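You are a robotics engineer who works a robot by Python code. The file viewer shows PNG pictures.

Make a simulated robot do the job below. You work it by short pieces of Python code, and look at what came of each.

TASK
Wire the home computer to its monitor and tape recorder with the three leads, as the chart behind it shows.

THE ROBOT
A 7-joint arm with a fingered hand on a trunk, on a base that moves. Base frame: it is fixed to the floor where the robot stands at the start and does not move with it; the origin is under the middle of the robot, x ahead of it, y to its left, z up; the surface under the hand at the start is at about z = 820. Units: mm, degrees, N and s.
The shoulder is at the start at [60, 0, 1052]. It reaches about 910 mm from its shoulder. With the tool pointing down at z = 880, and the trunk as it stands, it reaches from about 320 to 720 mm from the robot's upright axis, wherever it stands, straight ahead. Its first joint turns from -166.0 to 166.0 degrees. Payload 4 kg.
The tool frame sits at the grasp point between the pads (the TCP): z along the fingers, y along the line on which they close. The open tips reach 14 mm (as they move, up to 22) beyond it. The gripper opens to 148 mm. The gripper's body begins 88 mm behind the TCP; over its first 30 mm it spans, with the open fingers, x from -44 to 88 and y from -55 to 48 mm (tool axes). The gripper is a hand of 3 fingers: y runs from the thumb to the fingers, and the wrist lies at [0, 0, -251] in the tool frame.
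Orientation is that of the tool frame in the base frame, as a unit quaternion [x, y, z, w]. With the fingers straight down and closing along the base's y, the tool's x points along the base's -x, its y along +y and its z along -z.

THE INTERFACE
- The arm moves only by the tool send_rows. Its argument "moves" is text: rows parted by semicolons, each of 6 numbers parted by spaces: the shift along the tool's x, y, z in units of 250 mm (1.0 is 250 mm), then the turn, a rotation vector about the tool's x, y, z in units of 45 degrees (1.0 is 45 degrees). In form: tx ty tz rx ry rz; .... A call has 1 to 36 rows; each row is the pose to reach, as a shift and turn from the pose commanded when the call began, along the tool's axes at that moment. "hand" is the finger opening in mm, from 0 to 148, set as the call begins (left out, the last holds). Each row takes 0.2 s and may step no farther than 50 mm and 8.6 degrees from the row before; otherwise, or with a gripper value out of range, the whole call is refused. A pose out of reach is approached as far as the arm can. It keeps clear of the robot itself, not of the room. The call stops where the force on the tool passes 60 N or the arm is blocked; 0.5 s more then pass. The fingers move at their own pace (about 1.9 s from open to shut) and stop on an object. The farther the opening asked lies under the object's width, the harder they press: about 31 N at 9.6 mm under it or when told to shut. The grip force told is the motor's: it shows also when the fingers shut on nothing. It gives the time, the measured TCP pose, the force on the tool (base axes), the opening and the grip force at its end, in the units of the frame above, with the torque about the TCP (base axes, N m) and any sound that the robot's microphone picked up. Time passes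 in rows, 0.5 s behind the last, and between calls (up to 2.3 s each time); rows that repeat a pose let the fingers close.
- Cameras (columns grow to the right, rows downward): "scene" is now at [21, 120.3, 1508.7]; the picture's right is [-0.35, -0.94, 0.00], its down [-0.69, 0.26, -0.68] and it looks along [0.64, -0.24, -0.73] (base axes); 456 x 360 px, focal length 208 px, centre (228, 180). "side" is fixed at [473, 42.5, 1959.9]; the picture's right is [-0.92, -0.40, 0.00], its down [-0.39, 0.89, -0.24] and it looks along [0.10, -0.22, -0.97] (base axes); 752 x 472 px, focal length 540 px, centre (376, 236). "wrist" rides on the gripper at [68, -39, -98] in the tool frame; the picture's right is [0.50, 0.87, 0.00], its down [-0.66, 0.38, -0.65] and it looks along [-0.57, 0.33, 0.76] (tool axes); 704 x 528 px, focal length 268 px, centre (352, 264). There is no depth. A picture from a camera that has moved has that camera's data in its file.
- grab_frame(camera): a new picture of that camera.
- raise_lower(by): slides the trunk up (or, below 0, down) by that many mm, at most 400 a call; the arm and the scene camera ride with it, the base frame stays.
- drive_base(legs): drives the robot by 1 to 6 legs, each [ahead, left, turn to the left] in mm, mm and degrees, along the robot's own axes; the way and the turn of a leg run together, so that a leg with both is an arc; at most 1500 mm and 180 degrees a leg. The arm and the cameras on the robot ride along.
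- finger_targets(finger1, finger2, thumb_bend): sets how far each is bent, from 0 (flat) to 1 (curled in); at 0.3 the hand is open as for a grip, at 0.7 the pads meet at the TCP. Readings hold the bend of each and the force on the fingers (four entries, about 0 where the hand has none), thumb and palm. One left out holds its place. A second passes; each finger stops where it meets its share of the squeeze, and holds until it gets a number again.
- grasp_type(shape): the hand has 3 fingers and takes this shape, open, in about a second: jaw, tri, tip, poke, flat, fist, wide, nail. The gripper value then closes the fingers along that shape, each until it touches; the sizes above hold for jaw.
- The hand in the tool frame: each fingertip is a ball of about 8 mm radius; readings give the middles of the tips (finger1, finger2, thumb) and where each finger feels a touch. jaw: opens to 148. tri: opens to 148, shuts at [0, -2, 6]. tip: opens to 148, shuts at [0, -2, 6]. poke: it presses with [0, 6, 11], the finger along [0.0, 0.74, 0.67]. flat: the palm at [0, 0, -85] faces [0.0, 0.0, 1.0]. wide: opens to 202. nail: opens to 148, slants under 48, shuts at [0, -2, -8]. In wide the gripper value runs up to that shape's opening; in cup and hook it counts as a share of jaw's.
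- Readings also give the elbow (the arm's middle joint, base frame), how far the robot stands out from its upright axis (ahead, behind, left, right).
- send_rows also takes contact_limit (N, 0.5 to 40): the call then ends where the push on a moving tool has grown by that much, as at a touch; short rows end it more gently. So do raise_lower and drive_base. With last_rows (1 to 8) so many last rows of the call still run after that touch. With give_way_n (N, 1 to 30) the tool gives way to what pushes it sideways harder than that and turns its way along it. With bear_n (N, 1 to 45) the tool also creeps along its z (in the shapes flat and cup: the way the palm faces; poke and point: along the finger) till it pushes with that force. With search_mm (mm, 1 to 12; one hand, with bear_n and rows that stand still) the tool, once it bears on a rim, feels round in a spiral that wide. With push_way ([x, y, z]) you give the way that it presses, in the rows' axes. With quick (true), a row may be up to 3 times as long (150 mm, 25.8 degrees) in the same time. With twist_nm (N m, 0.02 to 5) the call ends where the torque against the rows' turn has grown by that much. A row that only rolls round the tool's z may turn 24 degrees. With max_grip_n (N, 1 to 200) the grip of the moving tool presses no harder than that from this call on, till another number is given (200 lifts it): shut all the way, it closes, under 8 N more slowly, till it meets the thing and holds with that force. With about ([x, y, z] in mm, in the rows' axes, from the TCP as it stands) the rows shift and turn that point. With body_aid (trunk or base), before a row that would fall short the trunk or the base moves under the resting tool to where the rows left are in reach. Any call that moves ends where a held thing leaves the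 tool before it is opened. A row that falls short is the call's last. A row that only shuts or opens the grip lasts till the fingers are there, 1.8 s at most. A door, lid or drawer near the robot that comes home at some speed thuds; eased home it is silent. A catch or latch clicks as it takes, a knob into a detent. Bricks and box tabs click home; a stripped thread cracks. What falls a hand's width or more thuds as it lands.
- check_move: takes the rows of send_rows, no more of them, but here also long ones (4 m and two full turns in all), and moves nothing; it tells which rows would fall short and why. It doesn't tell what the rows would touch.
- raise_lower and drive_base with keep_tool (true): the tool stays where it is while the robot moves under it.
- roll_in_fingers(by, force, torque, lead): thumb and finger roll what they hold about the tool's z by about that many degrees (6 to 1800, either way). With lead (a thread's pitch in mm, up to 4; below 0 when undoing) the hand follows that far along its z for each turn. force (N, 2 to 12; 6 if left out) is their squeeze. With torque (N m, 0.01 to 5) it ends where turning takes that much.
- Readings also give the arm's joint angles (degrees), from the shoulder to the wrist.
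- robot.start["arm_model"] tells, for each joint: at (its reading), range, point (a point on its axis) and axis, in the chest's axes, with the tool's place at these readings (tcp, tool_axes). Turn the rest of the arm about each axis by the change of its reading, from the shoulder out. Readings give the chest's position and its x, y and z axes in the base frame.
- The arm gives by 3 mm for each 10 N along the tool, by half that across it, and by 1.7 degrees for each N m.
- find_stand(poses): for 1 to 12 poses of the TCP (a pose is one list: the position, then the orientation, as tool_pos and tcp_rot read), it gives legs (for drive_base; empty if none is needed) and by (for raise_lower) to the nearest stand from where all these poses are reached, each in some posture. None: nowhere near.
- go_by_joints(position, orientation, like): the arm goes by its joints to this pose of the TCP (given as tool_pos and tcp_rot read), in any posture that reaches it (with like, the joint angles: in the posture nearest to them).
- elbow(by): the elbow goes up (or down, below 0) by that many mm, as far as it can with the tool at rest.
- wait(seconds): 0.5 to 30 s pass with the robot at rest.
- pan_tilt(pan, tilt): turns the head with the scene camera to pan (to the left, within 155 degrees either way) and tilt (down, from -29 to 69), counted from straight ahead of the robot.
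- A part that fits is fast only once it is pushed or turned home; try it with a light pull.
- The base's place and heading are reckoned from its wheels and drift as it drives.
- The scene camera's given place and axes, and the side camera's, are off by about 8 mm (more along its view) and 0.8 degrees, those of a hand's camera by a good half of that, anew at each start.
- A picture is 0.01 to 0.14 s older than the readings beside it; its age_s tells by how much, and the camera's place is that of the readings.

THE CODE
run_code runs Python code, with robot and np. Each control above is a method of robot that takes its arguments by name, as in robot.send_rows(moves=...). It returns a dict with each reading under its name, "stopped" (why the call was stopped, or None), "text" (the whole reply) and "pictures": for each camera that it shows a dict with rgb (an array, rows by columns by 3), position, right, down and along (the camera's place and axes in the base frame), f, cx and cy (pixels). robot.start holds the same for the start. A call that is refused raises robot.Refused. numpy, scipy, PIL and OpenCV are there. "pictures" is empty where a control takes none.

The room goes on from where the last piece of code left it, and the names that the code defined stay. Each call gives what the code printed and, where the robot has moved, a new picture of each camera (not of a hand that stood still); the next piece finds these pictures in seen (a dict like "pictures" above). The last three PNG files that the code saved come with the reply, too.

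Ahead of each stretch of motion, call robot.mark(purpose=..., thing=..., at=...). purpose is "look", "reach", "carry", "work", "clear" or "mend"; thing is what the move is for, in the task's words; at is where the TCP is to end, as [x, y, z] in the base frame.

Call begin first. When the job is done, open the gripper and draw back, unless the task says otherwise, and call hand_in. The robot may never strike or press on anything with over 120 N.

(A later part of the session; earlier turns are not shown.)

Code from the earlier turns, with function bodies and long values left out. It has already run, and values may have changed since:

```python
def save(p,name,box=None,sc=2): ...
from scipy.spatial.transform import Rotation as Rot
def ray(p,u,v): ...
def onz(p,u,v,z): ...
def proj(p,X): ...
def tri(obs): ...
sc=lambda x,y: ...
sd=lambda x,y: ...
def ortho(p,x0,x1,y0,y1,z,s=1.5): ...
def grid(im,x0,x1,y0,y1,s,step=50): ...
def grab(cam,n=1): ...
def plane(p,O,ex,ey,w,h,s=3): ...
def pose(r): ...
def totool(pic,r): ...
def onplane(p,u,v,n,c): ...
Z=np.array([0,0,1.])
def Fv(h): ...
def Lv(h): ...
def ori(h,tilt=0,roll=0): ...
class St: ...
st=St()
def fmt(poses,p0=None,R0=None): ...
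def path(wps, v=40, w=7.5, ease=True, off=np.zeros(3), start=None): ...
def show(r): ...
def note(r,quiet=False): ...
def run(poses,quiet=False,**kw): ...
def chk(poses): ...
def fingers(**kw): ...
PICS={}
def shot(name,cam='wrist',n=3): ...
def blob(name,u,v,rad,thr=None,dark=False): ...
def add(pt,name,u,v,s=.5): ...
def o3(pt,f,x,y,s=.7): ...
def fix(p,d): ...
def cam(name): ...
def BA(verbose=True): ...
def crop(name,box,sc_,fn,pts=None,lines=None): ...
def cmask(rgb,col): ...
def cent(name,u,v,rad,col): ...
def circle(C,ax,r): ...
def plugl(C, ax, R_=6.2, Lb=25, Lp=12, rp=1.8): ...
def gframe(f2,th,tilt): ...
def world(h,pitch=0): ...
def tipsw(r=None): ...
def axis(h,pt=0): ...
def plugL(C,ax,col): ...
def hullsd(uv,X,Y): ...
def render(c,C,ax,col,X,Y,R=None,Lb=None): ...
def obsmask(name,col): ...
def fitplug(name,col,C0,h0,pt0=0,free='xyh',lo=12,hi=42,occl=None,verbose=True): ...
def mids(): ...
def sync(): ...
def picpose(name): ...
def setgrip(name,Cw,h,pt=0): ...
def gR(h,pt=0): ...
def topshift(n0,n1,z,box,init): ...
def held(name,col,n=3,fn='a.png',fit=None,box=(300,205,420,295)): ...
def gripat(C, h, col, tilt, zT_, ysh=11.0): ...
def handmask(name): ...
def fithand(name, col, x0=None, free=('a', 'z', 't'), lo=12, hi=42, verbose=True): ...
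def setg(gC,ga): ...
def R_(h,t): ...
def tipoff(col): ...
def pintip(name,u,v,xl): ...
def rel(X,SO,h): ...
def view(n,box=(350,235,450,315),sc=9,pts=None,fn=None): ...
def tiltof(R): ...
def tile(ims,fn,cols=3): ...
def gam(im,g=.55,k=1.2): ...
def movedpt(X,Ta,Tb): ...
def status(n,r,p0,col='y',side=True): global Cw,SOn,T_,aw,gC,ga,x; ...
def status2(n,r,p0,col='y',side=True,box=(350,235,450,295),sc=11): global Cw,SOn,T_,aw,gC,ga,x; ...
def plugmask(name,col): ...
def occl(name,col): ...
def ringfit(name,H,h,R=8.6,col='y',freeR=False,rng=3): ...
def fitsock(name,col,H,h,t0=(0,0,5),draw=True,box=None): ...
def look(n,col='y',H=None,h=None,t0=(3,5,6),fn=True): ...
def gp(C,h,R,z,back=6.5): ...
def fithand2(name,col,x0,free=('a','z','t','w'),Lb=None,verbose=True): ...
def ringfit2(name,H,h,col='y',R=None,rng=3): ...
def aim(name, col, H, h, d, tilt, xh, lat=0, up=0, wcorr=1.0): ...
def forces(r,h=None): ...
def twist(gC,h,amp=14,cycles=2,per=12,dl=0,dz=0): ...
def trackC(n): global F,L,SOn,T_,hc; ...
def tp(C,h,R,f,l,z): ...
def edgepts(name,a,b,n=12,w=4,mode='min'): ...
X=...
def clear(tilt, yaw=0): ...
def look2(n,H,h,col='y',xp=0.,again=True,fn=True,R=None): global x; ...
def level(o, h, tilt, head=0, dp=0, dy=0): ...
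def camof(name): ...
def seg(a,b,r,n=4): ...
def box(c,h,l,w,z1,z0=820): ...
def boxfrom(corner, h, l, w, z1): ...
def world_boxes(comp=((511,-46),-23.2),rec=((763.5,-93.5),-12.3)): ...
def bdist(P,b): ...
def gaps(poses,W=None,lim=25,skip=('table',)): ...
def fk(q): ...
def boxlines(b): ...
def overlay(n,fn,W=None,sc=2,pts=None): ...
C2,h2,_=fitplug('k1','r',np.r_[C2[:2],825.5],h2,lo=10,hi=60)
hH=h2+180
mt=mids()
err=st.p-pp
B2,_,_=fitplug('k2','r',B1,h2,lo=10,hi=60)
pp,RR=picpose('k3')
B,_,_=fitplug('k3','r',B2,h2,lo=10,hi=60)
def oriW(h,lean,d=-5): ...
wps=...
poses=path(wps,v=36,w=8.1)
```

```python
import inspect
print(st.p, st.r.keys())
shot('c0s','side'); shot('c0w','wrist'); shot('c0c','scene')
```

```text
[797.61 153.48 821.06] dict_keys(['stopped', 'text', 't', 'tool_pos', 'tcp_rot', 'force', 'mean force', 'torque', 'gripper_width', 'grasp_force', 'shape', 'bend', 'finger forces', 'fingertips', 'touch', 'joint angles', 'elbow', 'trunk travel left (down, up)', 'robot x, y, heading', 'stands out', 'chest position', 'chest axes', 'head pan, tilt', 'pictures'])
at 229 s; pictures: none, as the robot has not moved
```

```python
from PIL import Image
Image.fromarray(PICS['c0s']['rgb']).resize((1504,944),Image.LANCZOS).save('a.png')
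Image.fromarray(PICS['c0w']['rgb']).resize((1056,792),Image.LANCZOS).save('b.png')
Image.fromarray(PICS['c0c']['rgb']).resize((1368,1080),Image.LANCZOS).save('c.png')
print(st.r['text'])
```

```text
t: 228.8
tool_pos: [795.8, 151.4, 821.3]
tcp_rot: [0.202, 0.954, 0.217, 0.054]
force: [-0.2, -0.7, 0.0]
mean force: [0.11, 0.02, -0.12]
torque: [0.0, 0.01, 0.02]
gripper_width: 26.2
grasp_force: 12.6
shape: fingers
bend: [0.73, 0.74, 1.0]
finger forces: [12.6, 12.8, 0.1, 0.0, 0.0, 0.0]
fingertips: [[11.3, 1.7, -9.4], [-11.2, 1.3, -9.1], [-0.1, 28.3, -38.9]]
touch: [[5.1, 2.0, -3.7], [-5.4, 1.5, -4.6], -]
joint angles: [-6.6, 69.5, -26.1, 47.3, 54.6, 64.7, -91.4]
elbow: [441.5, 111.8, 1139.0]
trunk travel left (down, up): [-486.0, 104.0]
robot x, y, heading: [57.2, 89.7, 0.1]
stands out: [799.0, 348.0, 314.0, 306.0]
chest position: [56.1, 90.1, 1052.7]
chest axes: [[1.0, 0.0018, -0.0001], [-0.0018, 1.0, -0.0001], [0.0001, 0.0001, 1.0]]
head pan, tilt: [-20.7, 47.2]
at 229 s; pictures: a.png, b.png, c.png
```

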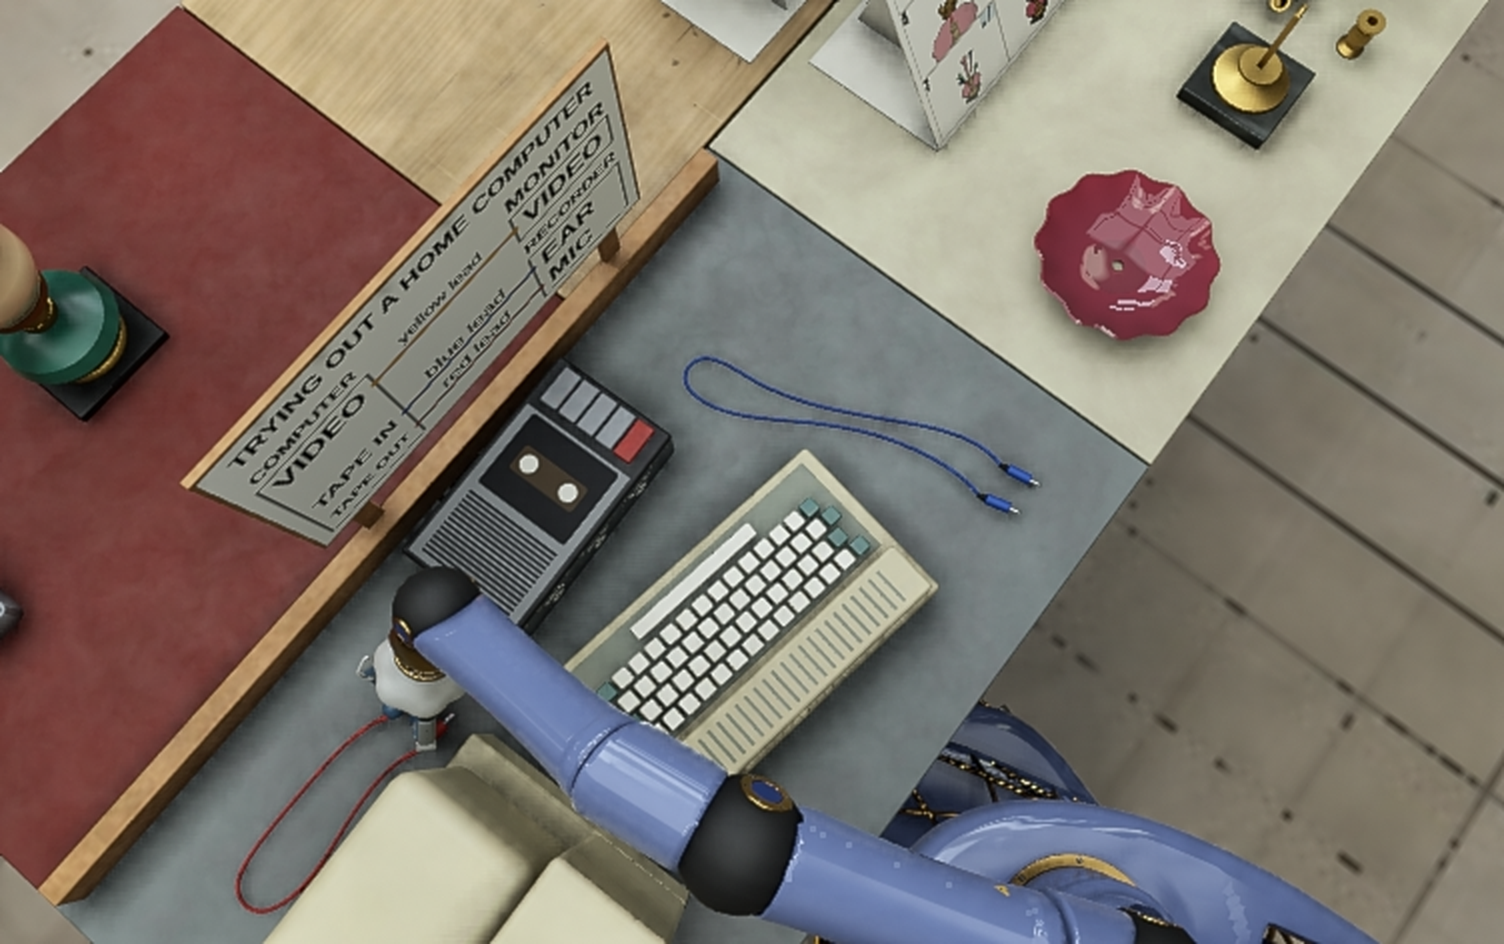

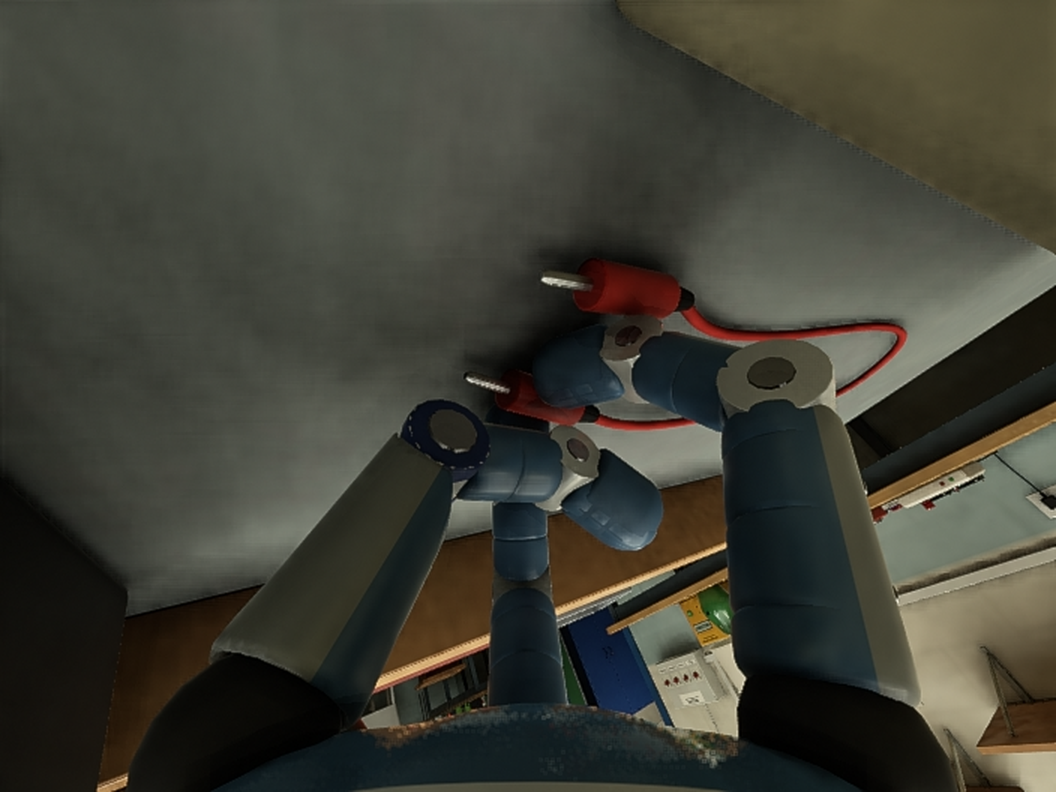

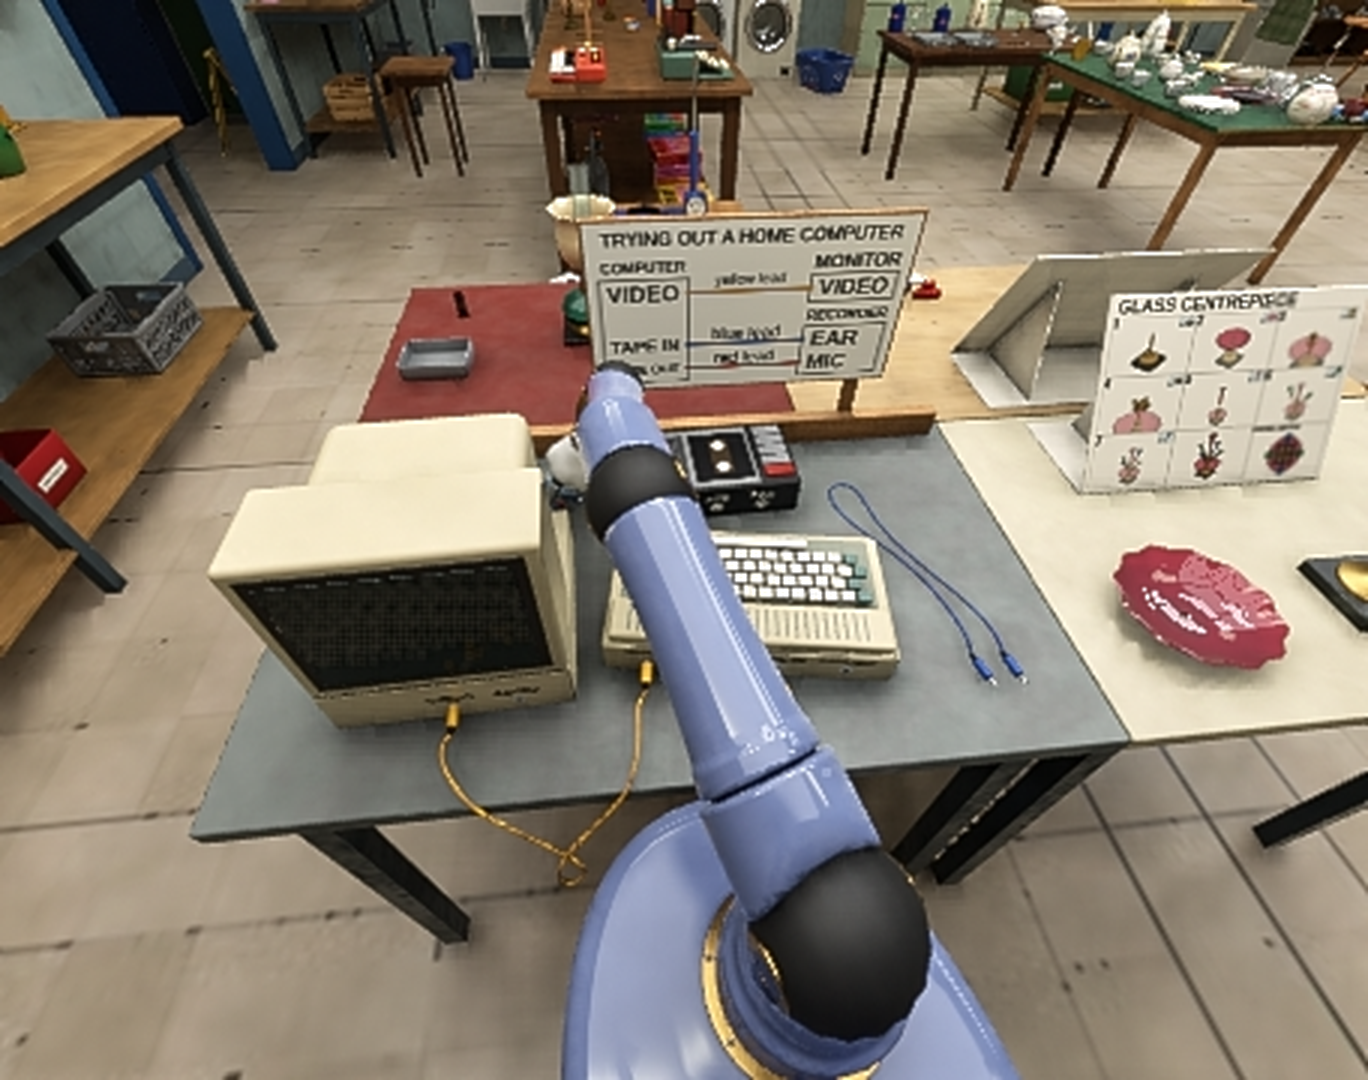

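```python
def wr(p,R): 
    w=np.array(p)+R@np.array([0,0,-251.]); sh=np.array(st.r['chest position'])+[60,0,0]; return np.round(w),round(float(np.linalg.norm(w-sh)))
W1=[((792,132,875),ori(63,24,-2)),((745,75,980),oriW(35,16,10)),((700,45,1085),oriW(-30,22))]
for tail in ([((700,55,1220),oriW(-100,42)),((722,85,1460),oriW(-160,72))],
             [((690,50,1220),oriW(-100,48)),((690,50,1430),oriW(-160,85))],
             [((690,50,1220),oriW(-90,40)),((680,45,1420),oriW(-150,70))],
             [((690,50,1220),oriW(-60,40)),((680,45,1420),oriW(-90,70))]):
    P=path(W1+tail,v=40,w=8); print(len(P),[wr(*t) for t in tail]); 
    if len(P)<=36: chk(P)
print(robot.start['arm_model'])
```

```text
33 [(array([ 533.,   70., 1407.]), 547), (array([ 484.,  106., 1538.]), 609)]
would fall short: row 28 (row 28: the arm is stretched; short by 20.0 mm and 233.0 degrees; another posture of the arm reaches the last pose; with body_aid the robot looks for a place from which the rows are in reach)
fingertips at the last pose, as now bent (base frame): [[714.0, 75.0, 1466.0], [713.0, 96.0, 1458.0], [676.0, 77.0, 1449.0]]
34 [(array([ 504.,   66., 1388.]), 513), (array([ 441.,   72., 1452.]), 515)]
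would fall short: row 29 (row 29: the arm is stretched; short by 16.0 mm and 228.0 degrees; another posture of the arm reaches the last pose; with body_aid the robot looks for a place from which the rows are in reach)
fingertips at the last pose, as now bent (base frame): [[681.0, 40.0, 1435.0], [682.0, 60.0, 1426.0], [648.0, 42.0, 1409.0]]
32 [(array([ 529.,   64., 1412.]), 548), (array([ 445.,   66., 1506.]), 560)]
would fall short: row 29 (row 29: the arm is stretched; short by 18.0 mm and 238.0 degrees; another posture of the arm reaches the last pose; with body_aid the robot looks for a place from which the rows are in reach)
fingertips at the last pose, as now bent (base frame): [[672.0, 36.0, 1428.0], [670.0, 54.0, 1417.0], [634.0, 33.0, 1413.0]]
26 [(array([ 529.,   64., 1412.]), 548), (array([ 445.,   66., 1506.]), 560)]
every row is in reach
fingertips at the last pose, as now bent (base frame): [[675.0, 45.0, 1435.0], [668.0, 44.0, 1414.0], [642.0, 20.0, 1437.0]]
{'at': [4.18, -16.14, -43.99, 113.77, -11.37, 78.22, -134.66], 'range': [[-164.0, 164.0], [-84.0, 118.0], [-147.0, 147.0], [2.0, 147.0], [-164.0, 164.0], [-115.0, 115.0], [-172.0, 172.0]], 'point': [[60.0, 0.0, -161.7], [60.0, 0.0, 0.2], [32.1, 2.0, 97.2], [-9.9, -20.3, 330.8], [62.3, -101.8, 344.7], [215.4, -253.2, 299.8], [215.4, -253.2, 229.8]], 'axis': [[0.0, 0.0, -1.0], [0.0728, 0.9973, 0.0], [-0.2771, 0.0202, 0.9606], [0.7178, 0.6689, 0.193], [0.6962, -0.6882, -0.2042], [0.703, 0.7112, 0.0], [-0.0001, 0.0, -1.0]], 'slides': [False, False, False, False, False, False, False], 'tcp': [215.4, -253.1, 49.1], 'tool_axes': [[-1.0, 0.0001, 0.0001], [0.0001, 1.0, 0.0], [-0.0001, 0.0, -1.0]]}
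at 229 s; pictures: scene, wrist, side
```

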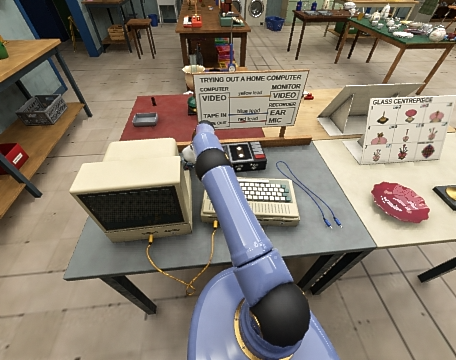

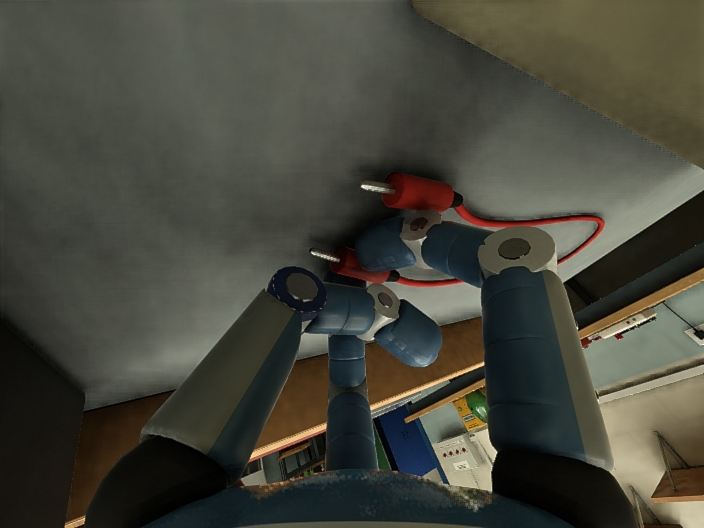

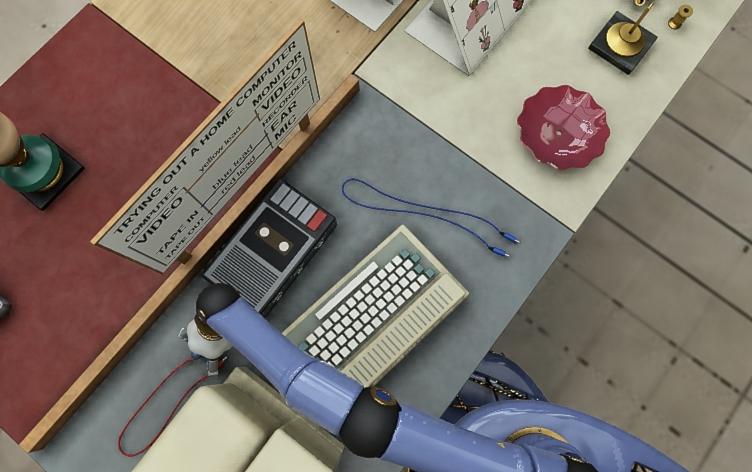

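```python
tail=[((690,48,1230),oriW(-62,42)),((688,45,1455),oriW(-92,72))]
P=path(W1+tail,v=38,w=7.5); print(len(P),[wr(*t) for t in tail],np.degrees(Rot.from_matrix(st.R.T@P[-1][1]).magnitude())); chk(P); print(gaps(P))
t=robot.check_move(moves=fmt(P))['text']
if 'every row' in t:
    robot.mark(purpose='carry',thing='red lead',at=[688,45,1455])
    run(P)
    shot('c1s','side'); shot('c1c','scene'); shot('c1w','wrist')
    Image.fromarray(PICS['c1c']['rgb']).resize((1368,1080),Image.LANCZOS).save('c.png')
```

```text
28 [(array([ 523.,   63., 1417.]), 546), (array([ 450.,   66., 1533.]), 585)] 147.3082393482561
every row is in reach
fingertips at the last pose, as now bent (base frame): [[683.0, 44.0, 1469.0], [676.0, 45.0, 1448.0], [649.0, 21.0, 1470.0]]
{('f1', 'monbase'): (13.9, 0), ('f1', 'monrear'): (15.0, 0), ('cam', 'monbase'): (24.6, 0)}
t 235.0 stopped: None | pos [687.5, 45.4, 1456.7] F [0.0, -0.3, 0.4] T [0.01, 0.01, -0.05] 
  bend [0.74, 0.74, 1.0] ff [12.7, 14.2, 0.1, 0.0, 0.0, 0.0] tips [[11.1, 3.4, -9.0], [-11.2, 1.3, -9.1], [-0.1, 28.1, -40.3]] w 26.8 gf 13.5 
  q [-66.0, 22.3, -104.0, 68.6, 54.3, 48.6, 58.1] elbow [196.6, 186.5, 1365.5] chest [56.5, 90.5, 1050.8]
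  >> touch: [[5.7, 2.8, -4.7], [-4.5, 1.0, -4.6], -]
  >> joints allow a turn about the tool's z of: [120.0, -250.0]
  meas-cmd [-0.5  0.4  1.7] [-0.15 -0.11  0.2 ]
at 239 s; pictures: scene, wrist, side, c.png
```

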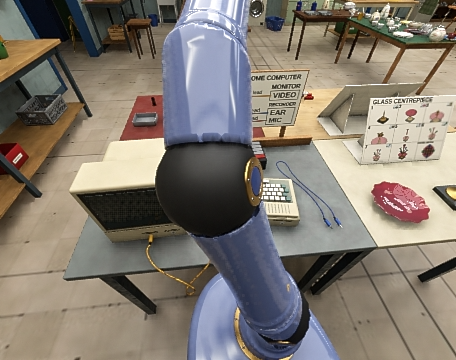

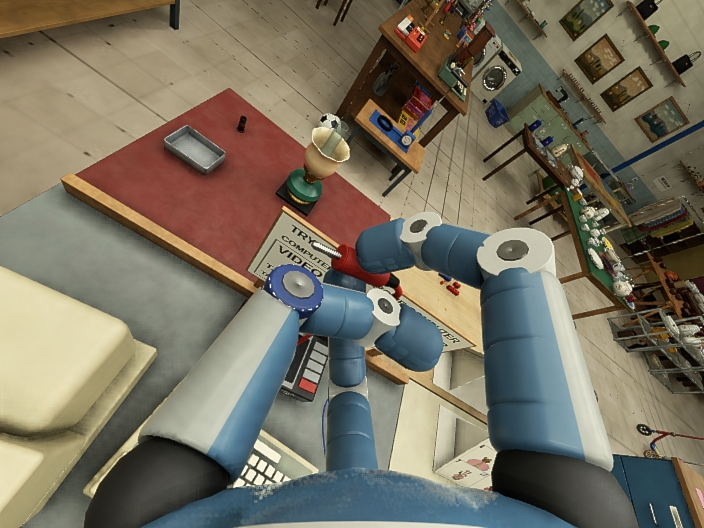

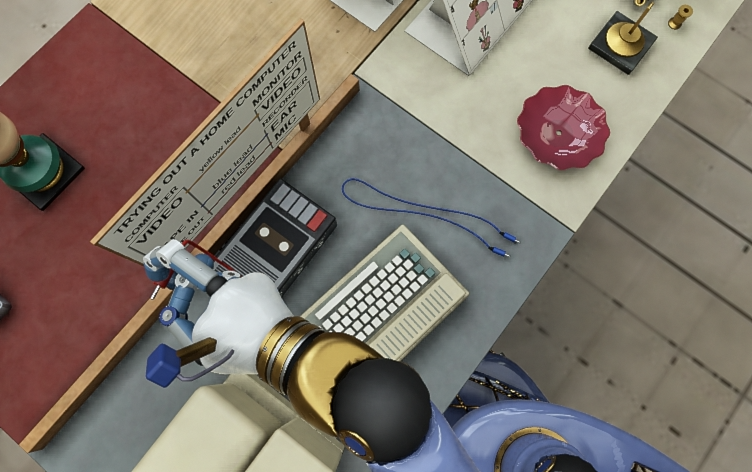

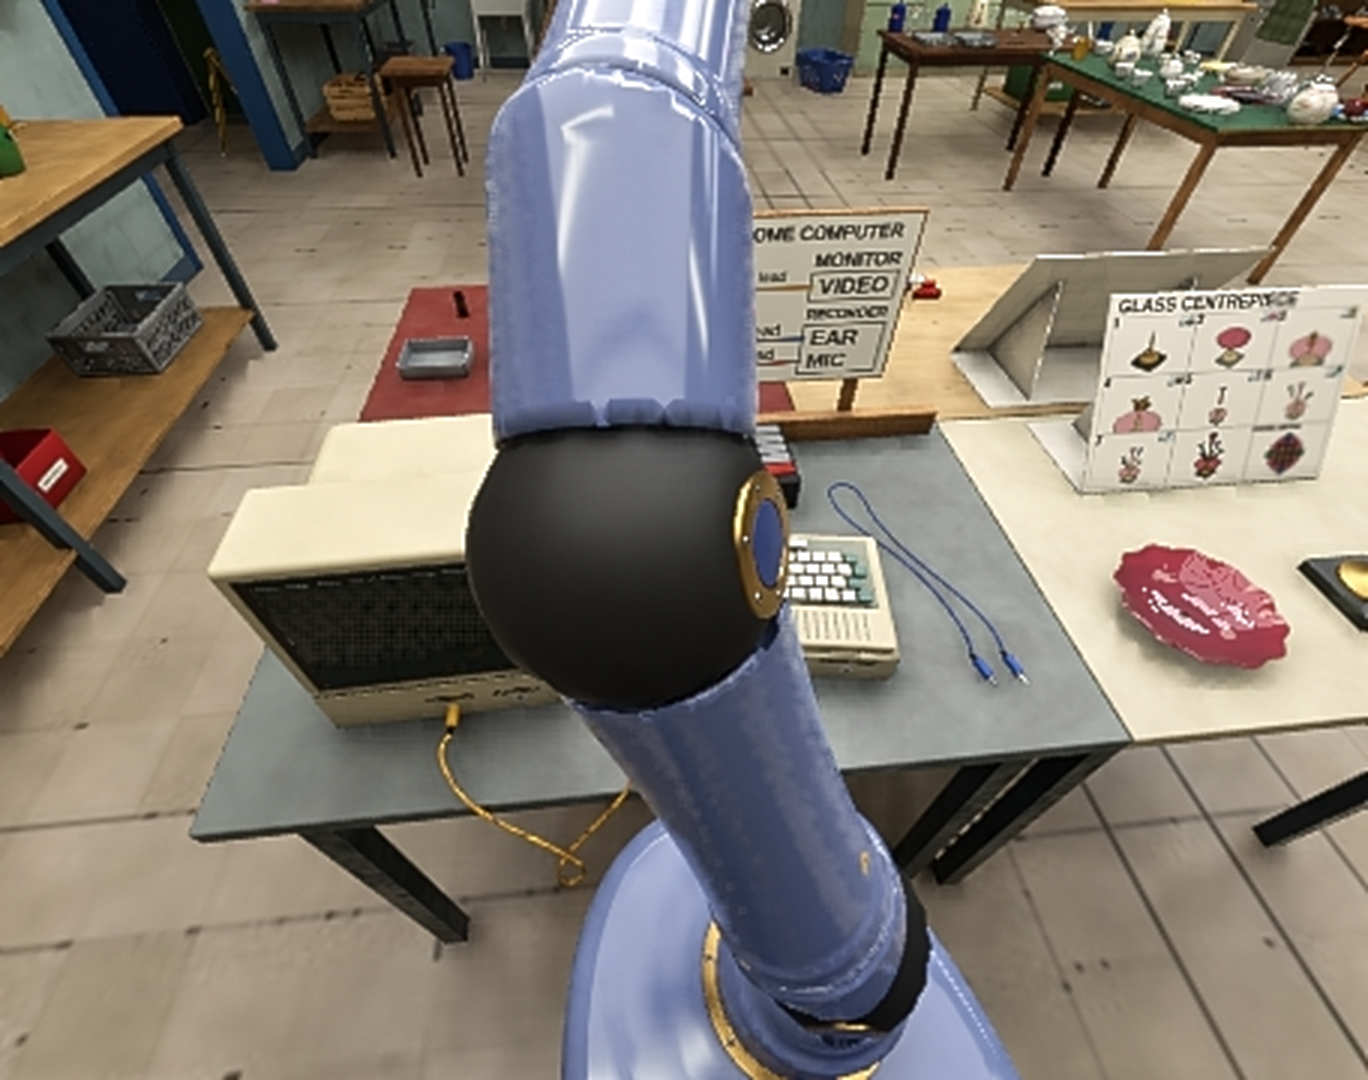

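```python
robot.mark(purpose='carry',thing='red lead',at=[652,-95,1456])
r=note(robot.drive_base(legs=[[-36,-140,0]])); sync(); print(r['robot x, y, heading'])
shot('c2s','side'); shot('c2c','scene')
Image.fromarray(PICS['c2s']['rgb']).resize((1504,944),Image.LANCZOS).save('a.png')
```

```text
t 241.9 stopped: None | pos [651.9, -96.6, 1456.1] F [-0.4, 0.1, -0.2] T [0.03, -0.03, 0.02] 
  bend [0.74, 0.74, 1.0] ff [11.5, 14.5, 0.1, 0.0, 0.0, 0.0] tips [[10.2, 3.2, -9.8], [-11.6, 1.1, -8.3], [-0.1, 28.1, -40.3]] w 26.3 gf 13.6 
  q [-66.0, 22.3, -104.0, 68.7, 54.3, 48.5, 58.0] elbow [163.2, 44.9, 1365.6] chest [22.0, -51.3, 1051.4]
  >> touch: [[5.2, 1.2, -8.2], [-5.9, 0.6, -4.4], -]
[21.0, -52.5, 0.1]
at 245 s; pictures: scene, wrist, side, a.png
```

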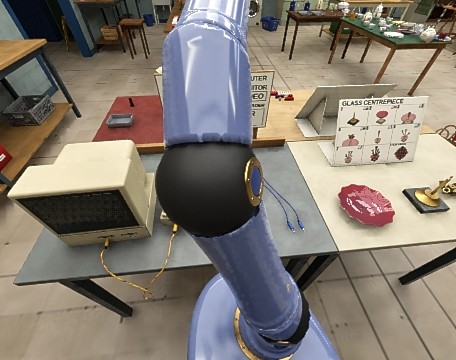

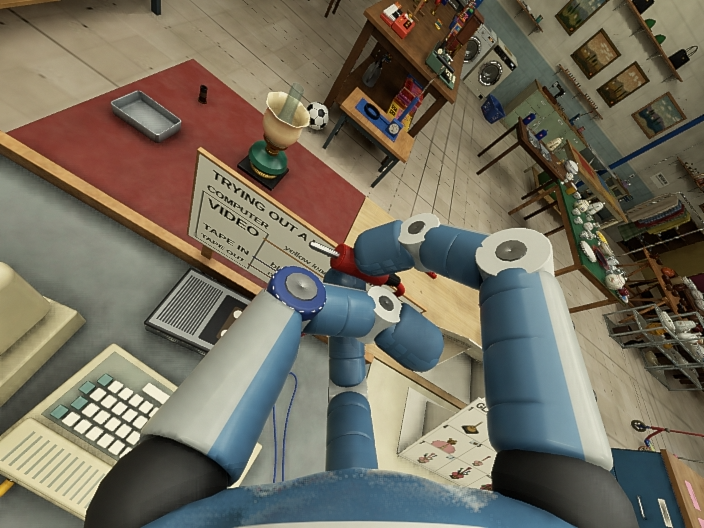

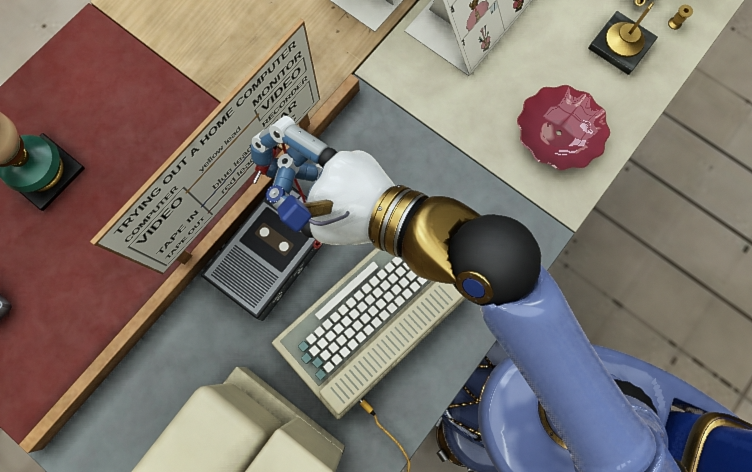

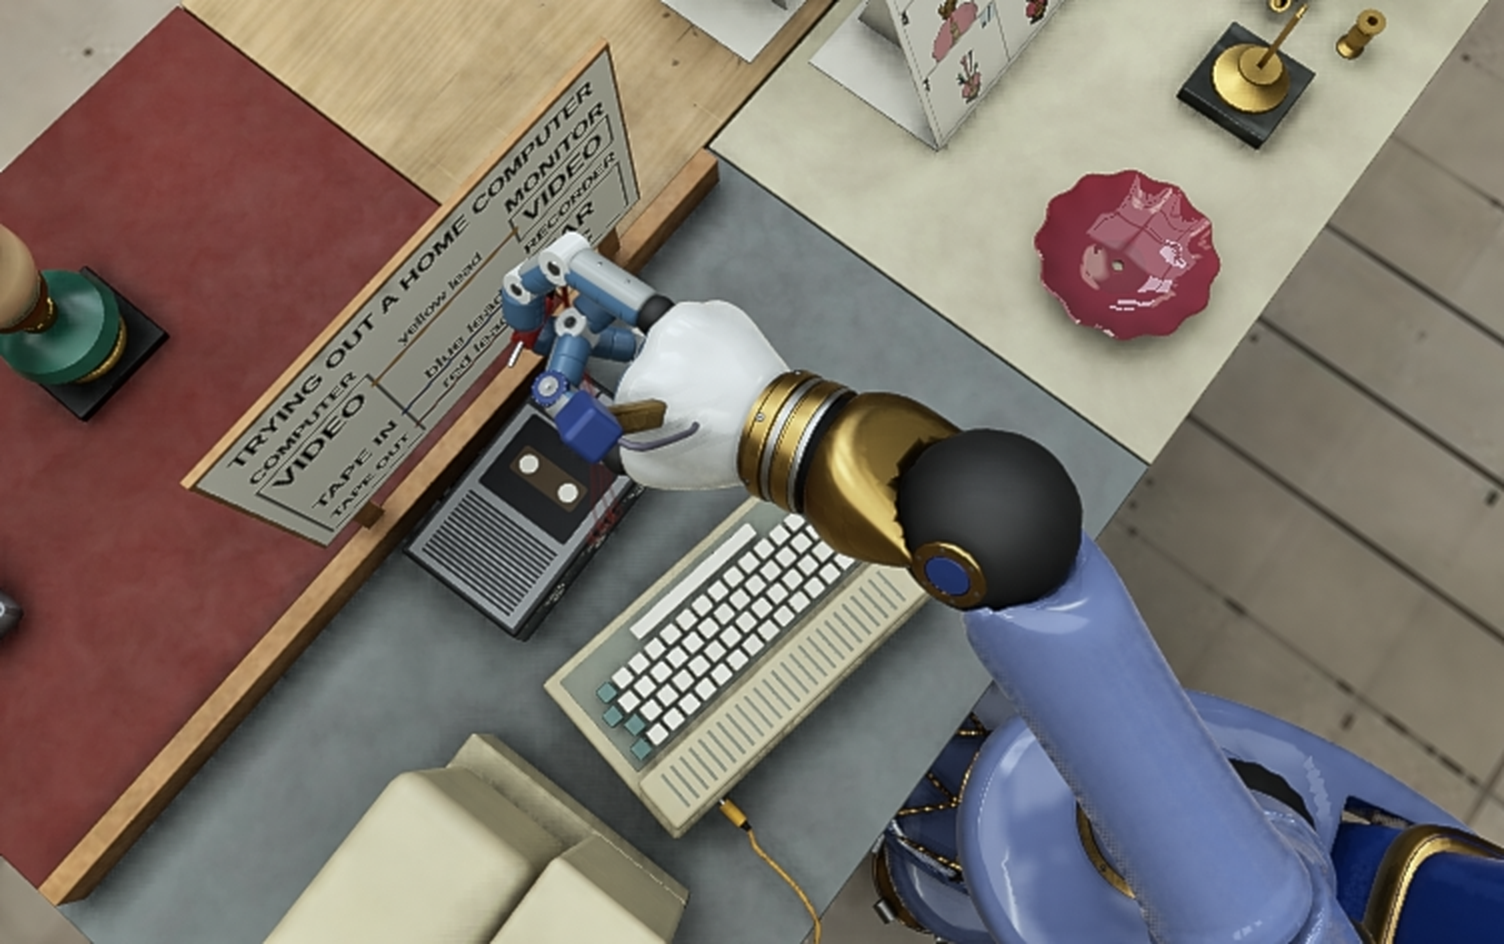

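```python
im=ortho(cam('c1s'),150,900,-650,250,822,1.2); im=grid(im,150,900,-650,250,1.2); Image.fromarray(im).save('a.png')
shot('c3s','side',1); shot('c3c','scene',1)
crop('c3s',(240,130,380,300),6,'b.png');
```

```text
at 248 s; pictures: a.png, b.png
```

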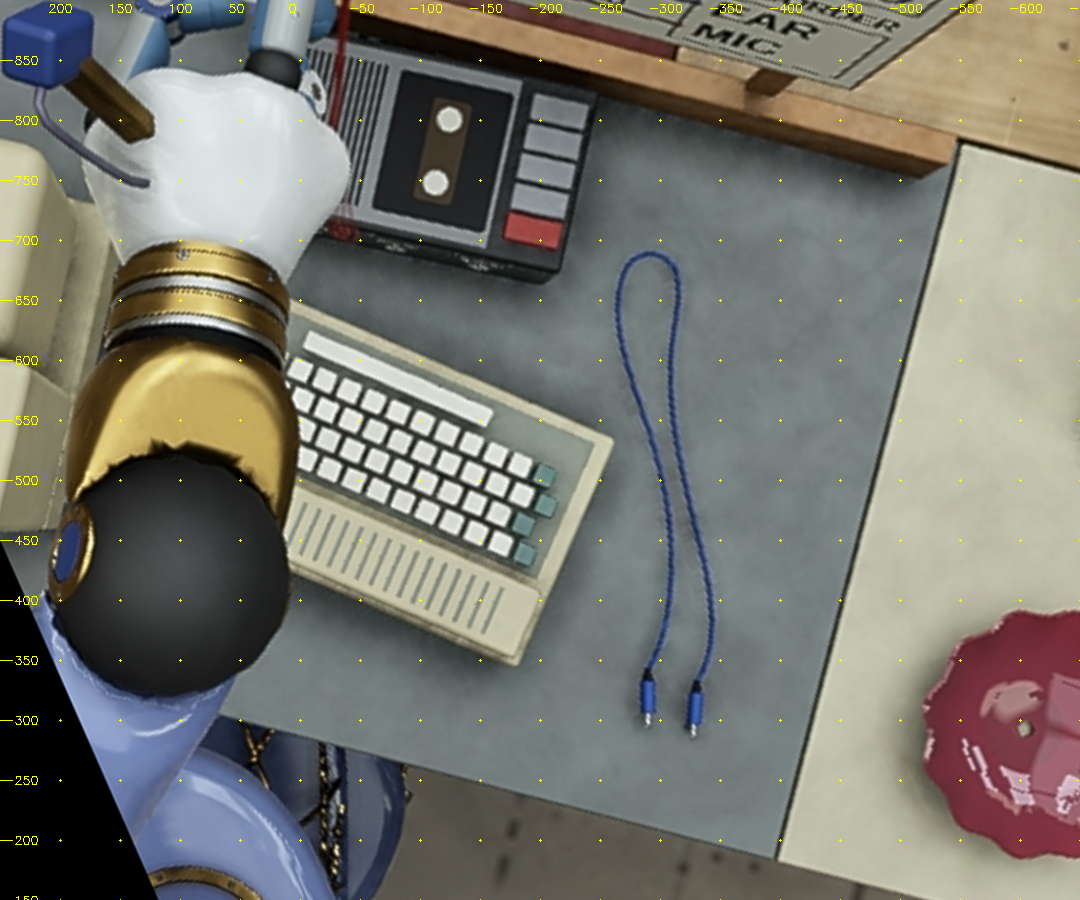

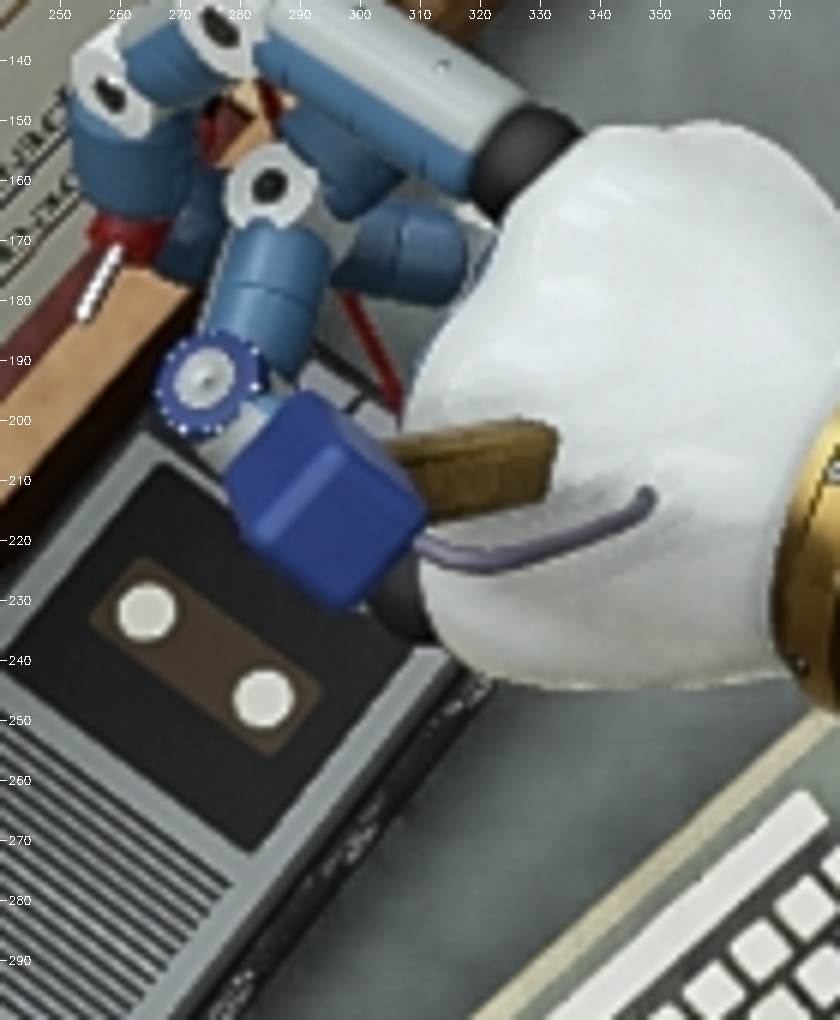

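```python
wp=[((640,-275,1452),oriW(-140,76,-18)),((632,-458,1405),oriW(-188,76,-32))]
P=path(wp,v=30,w=7.5); print(len(P),[wr(*t) for t in wp]); t=robot.check_move(moves=fmt(P))['text']; print(t)
if 'every row' in t:
    robot.mark(purpose='carry',thing='red lead',at=[632,-458,1405])
    run(P)
    shot('c4s','side',1); shot('c4c','scene',1)
    crop('c4c',(230,60,400,260),5,'c.png')
```

```text
15 [(array([ 408., -200., 1513.]), 584), (array([ 425., -329., 1466.]), 606)]
every row is in reach
fingertips at the last pose, as now bent (base frame): [[620.0, -459.0, 1409.0], [631.0, -443.0, 1401.0], [589.0, -443.0, 1390.0]]
t 252.8 stopped: None | pos [633.8, -456.2, 1404.5] F [0.0, -0.2, -0.4] T [-0.01, -0.04, 0.04] 
  bend [0.75, 0.73, 1.0] ff [12.3, 14.2, 0.1, 0.0, 0.0, 0.0] tips [[8.7, 2.0, -11.4], [-11.5, 1.3, -6.2], [-0.1, 28.1, -40.3]] w 25.4 gf 13.2 
  q [-3.1, 32.7, -79.8, 61.0, 78.7, 44.4, 112.8] elbow [270.7, -77.5, 1331.2] chest [21.2, -51.5, 1051.7]
  >> touch: [[3.9, 2.3, -7.3], [-5.5, 2.0, -3.5], -]
  >> joints allow a turn about the tool's z of: [60.0, -300.0]
  meas-cmd [ 1.8  1.8 -0.5] [-0.14 -0.18  0.14]
at 254 s; pictures: scene, wrist, side, c.png
```

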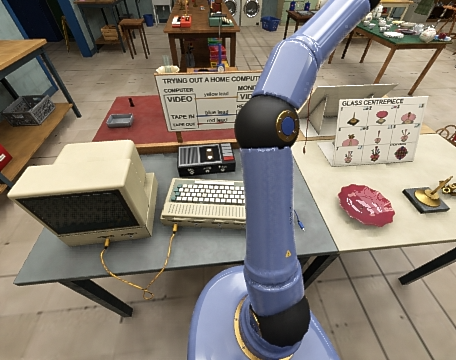

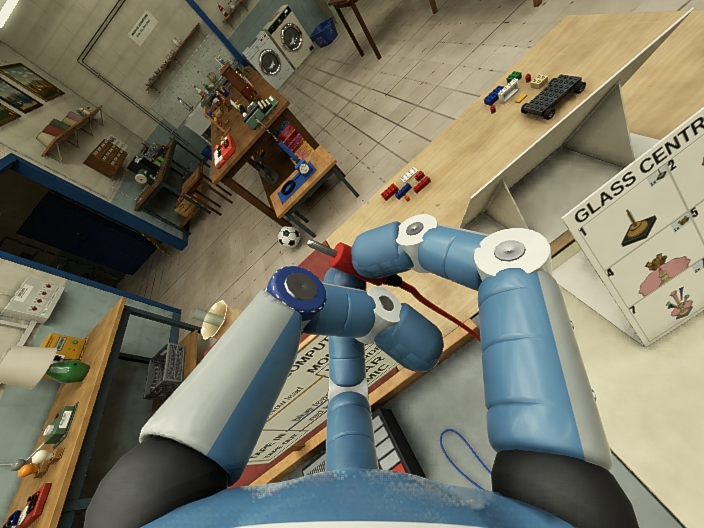

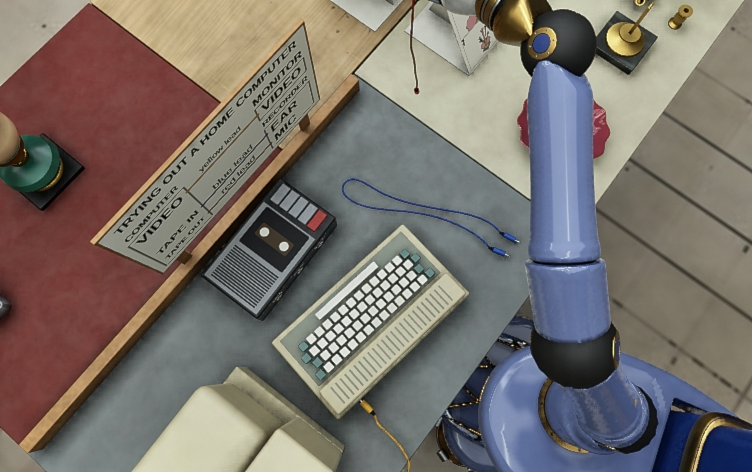

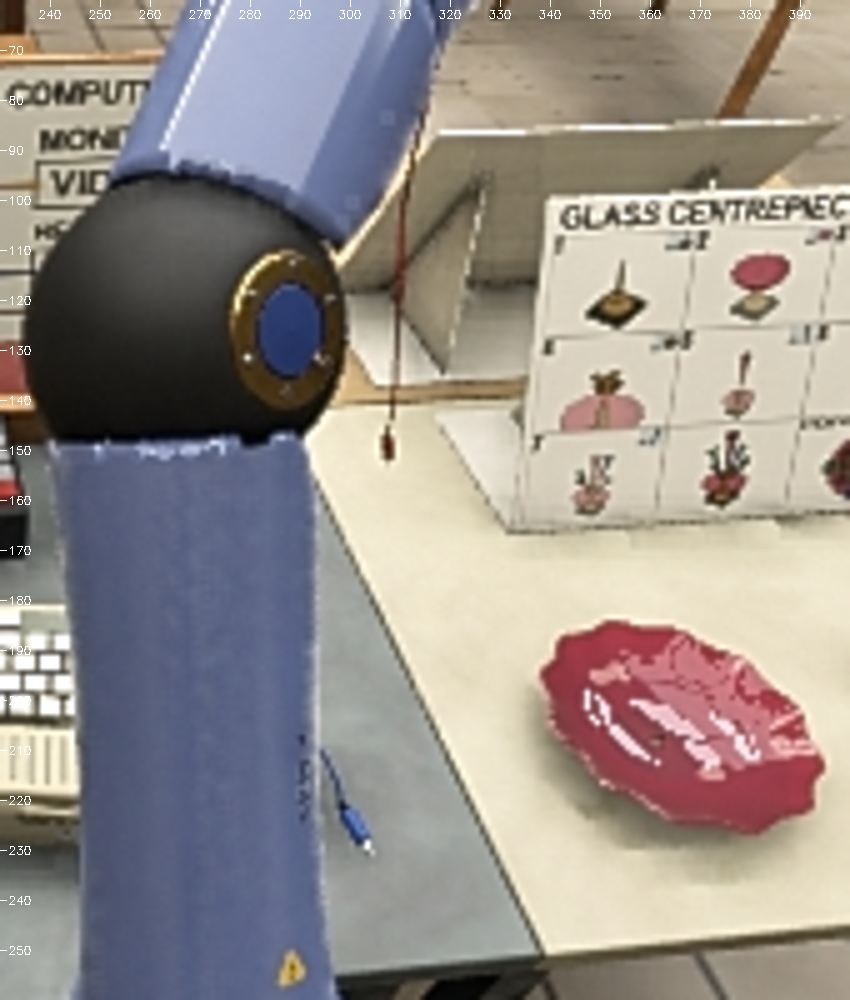

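```python
ims=[]
for i in range(5):
    shot('c5s%d'%i,'side',1); shot('c5c%d'%i,'scene',1)
    a=crop('c5s%d'%i,(380,40,480,160),3,None); b=crop('c5c%d'%i,(270,110,330,182),5,None)
    ims.append(np.vstack([a,b])); print(PICS['c5s%d'%i]['r'].get('t'))
Image.fromarray(np.hstack(ims)).save('a.png')
```

```text
252.8
252.8
252.8
252.8
252.8
at 258 s; pictures: a.png
```

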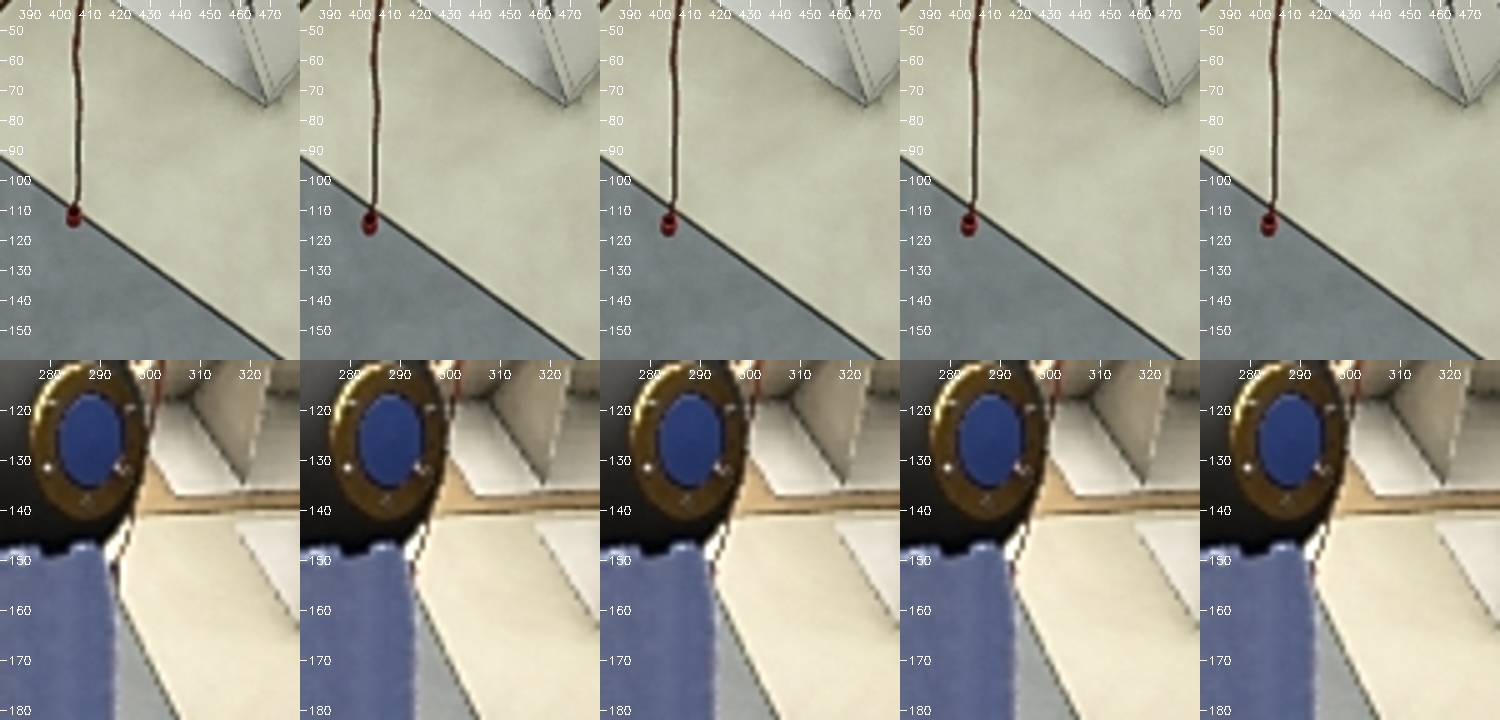

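```python
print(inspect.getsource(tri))
X=tri([(cam('c5s4'),(403,114.7)),(cam('c5c4'),(292.3,152.3))]) if len(inspect.signature(tri).parameters)==1 else None
print(X)
for z in (860,880,900,920): print(z,onz(cam('c5s4'),(403,114.7),z))
```

```text
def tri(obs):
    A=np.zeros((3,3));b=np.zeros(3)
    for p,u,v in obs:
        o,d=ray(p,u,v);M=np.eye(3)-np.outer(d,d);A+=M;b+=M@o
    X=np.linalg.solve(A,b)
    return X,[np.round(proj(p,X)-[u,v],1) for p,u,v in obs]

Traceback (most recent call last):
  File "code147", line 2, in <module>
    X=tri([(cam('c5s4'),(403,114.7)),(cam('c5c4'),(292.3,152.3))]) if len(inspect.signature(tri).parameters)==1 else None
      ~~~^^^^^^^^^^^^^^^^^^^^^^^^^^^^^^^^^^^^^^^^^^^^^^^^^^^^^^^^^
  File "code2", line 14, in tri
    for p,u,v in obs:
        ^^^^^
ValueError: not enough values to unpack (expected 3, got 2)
at 258 s; pictures: none, as the robot has not moved
```

```python
print(tri([(cam('c5s4'),403,114.7),(cam('c5c4'),292.3,152.3)]))
def layR(h,lean,d): return oriW(h,lean,d)
wpA=[((628,-456,1345),oriW(-188,72,-32)),((560,-444,1262),oriW(-188,60,-35)),((470,-428,1170),oriW(-190,42,-40)),((400,-412,1090),oriW(-192,22,-45)),((392,-388,1040),oriW(-192,8,-45)),((440,-378,985),ori(-190,6)),((510,-376,915),ori(-188,18)),((575,-378,850),ori(-186,25)),((590,-379,826),ori(-186,25))]
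P=path(wpA,v=28,w=7.0); print(len(P),[wr(*t)[1] for t in wpA],np.degrees(Rot.from_matrix(st.R.T@P[-1][1]).magnitude())); chk(P[:36]); print(gaps(P,skip=()))
print(mt,err)
```

```text
(array([ 624.94, -468.19,  891.34]), [array([ 0.1, -0.1]), array([-0.1,  0. ])])
29 [577, 524, 482, 473, 485, 539, 615, 688, 701] 99.15094193636943
would fall short: row 27, 28, 29 (row 27: the arm is stretched; short by 28.0 mm and 2.0 degrees; no clear posture reaches the last pose from here; it does with the base 100.0 mm ahead and 0.0 to the left; it does with the tool turned by [-3.0, -30.0, 0.0] degrees about the base axes; with body_aid the robot looks for a place from which the rows are in reach)
fingertips at the last pose, as now bent (base frame): [[593.0, -387.0, 837.0], [595.0, -366.0, 833.0], [583.0, -377.0, 874.0]]
{('f1', 'table'): (7.6, 28), ('f2', 'table'): (7.6, 28), ('th', 'table'): (3.6, 28)}
[ 0.9  7.9 -8.2] [ 0.73  2.41 -0.66]
at 258 s; pictures: scene, wrist, side
```

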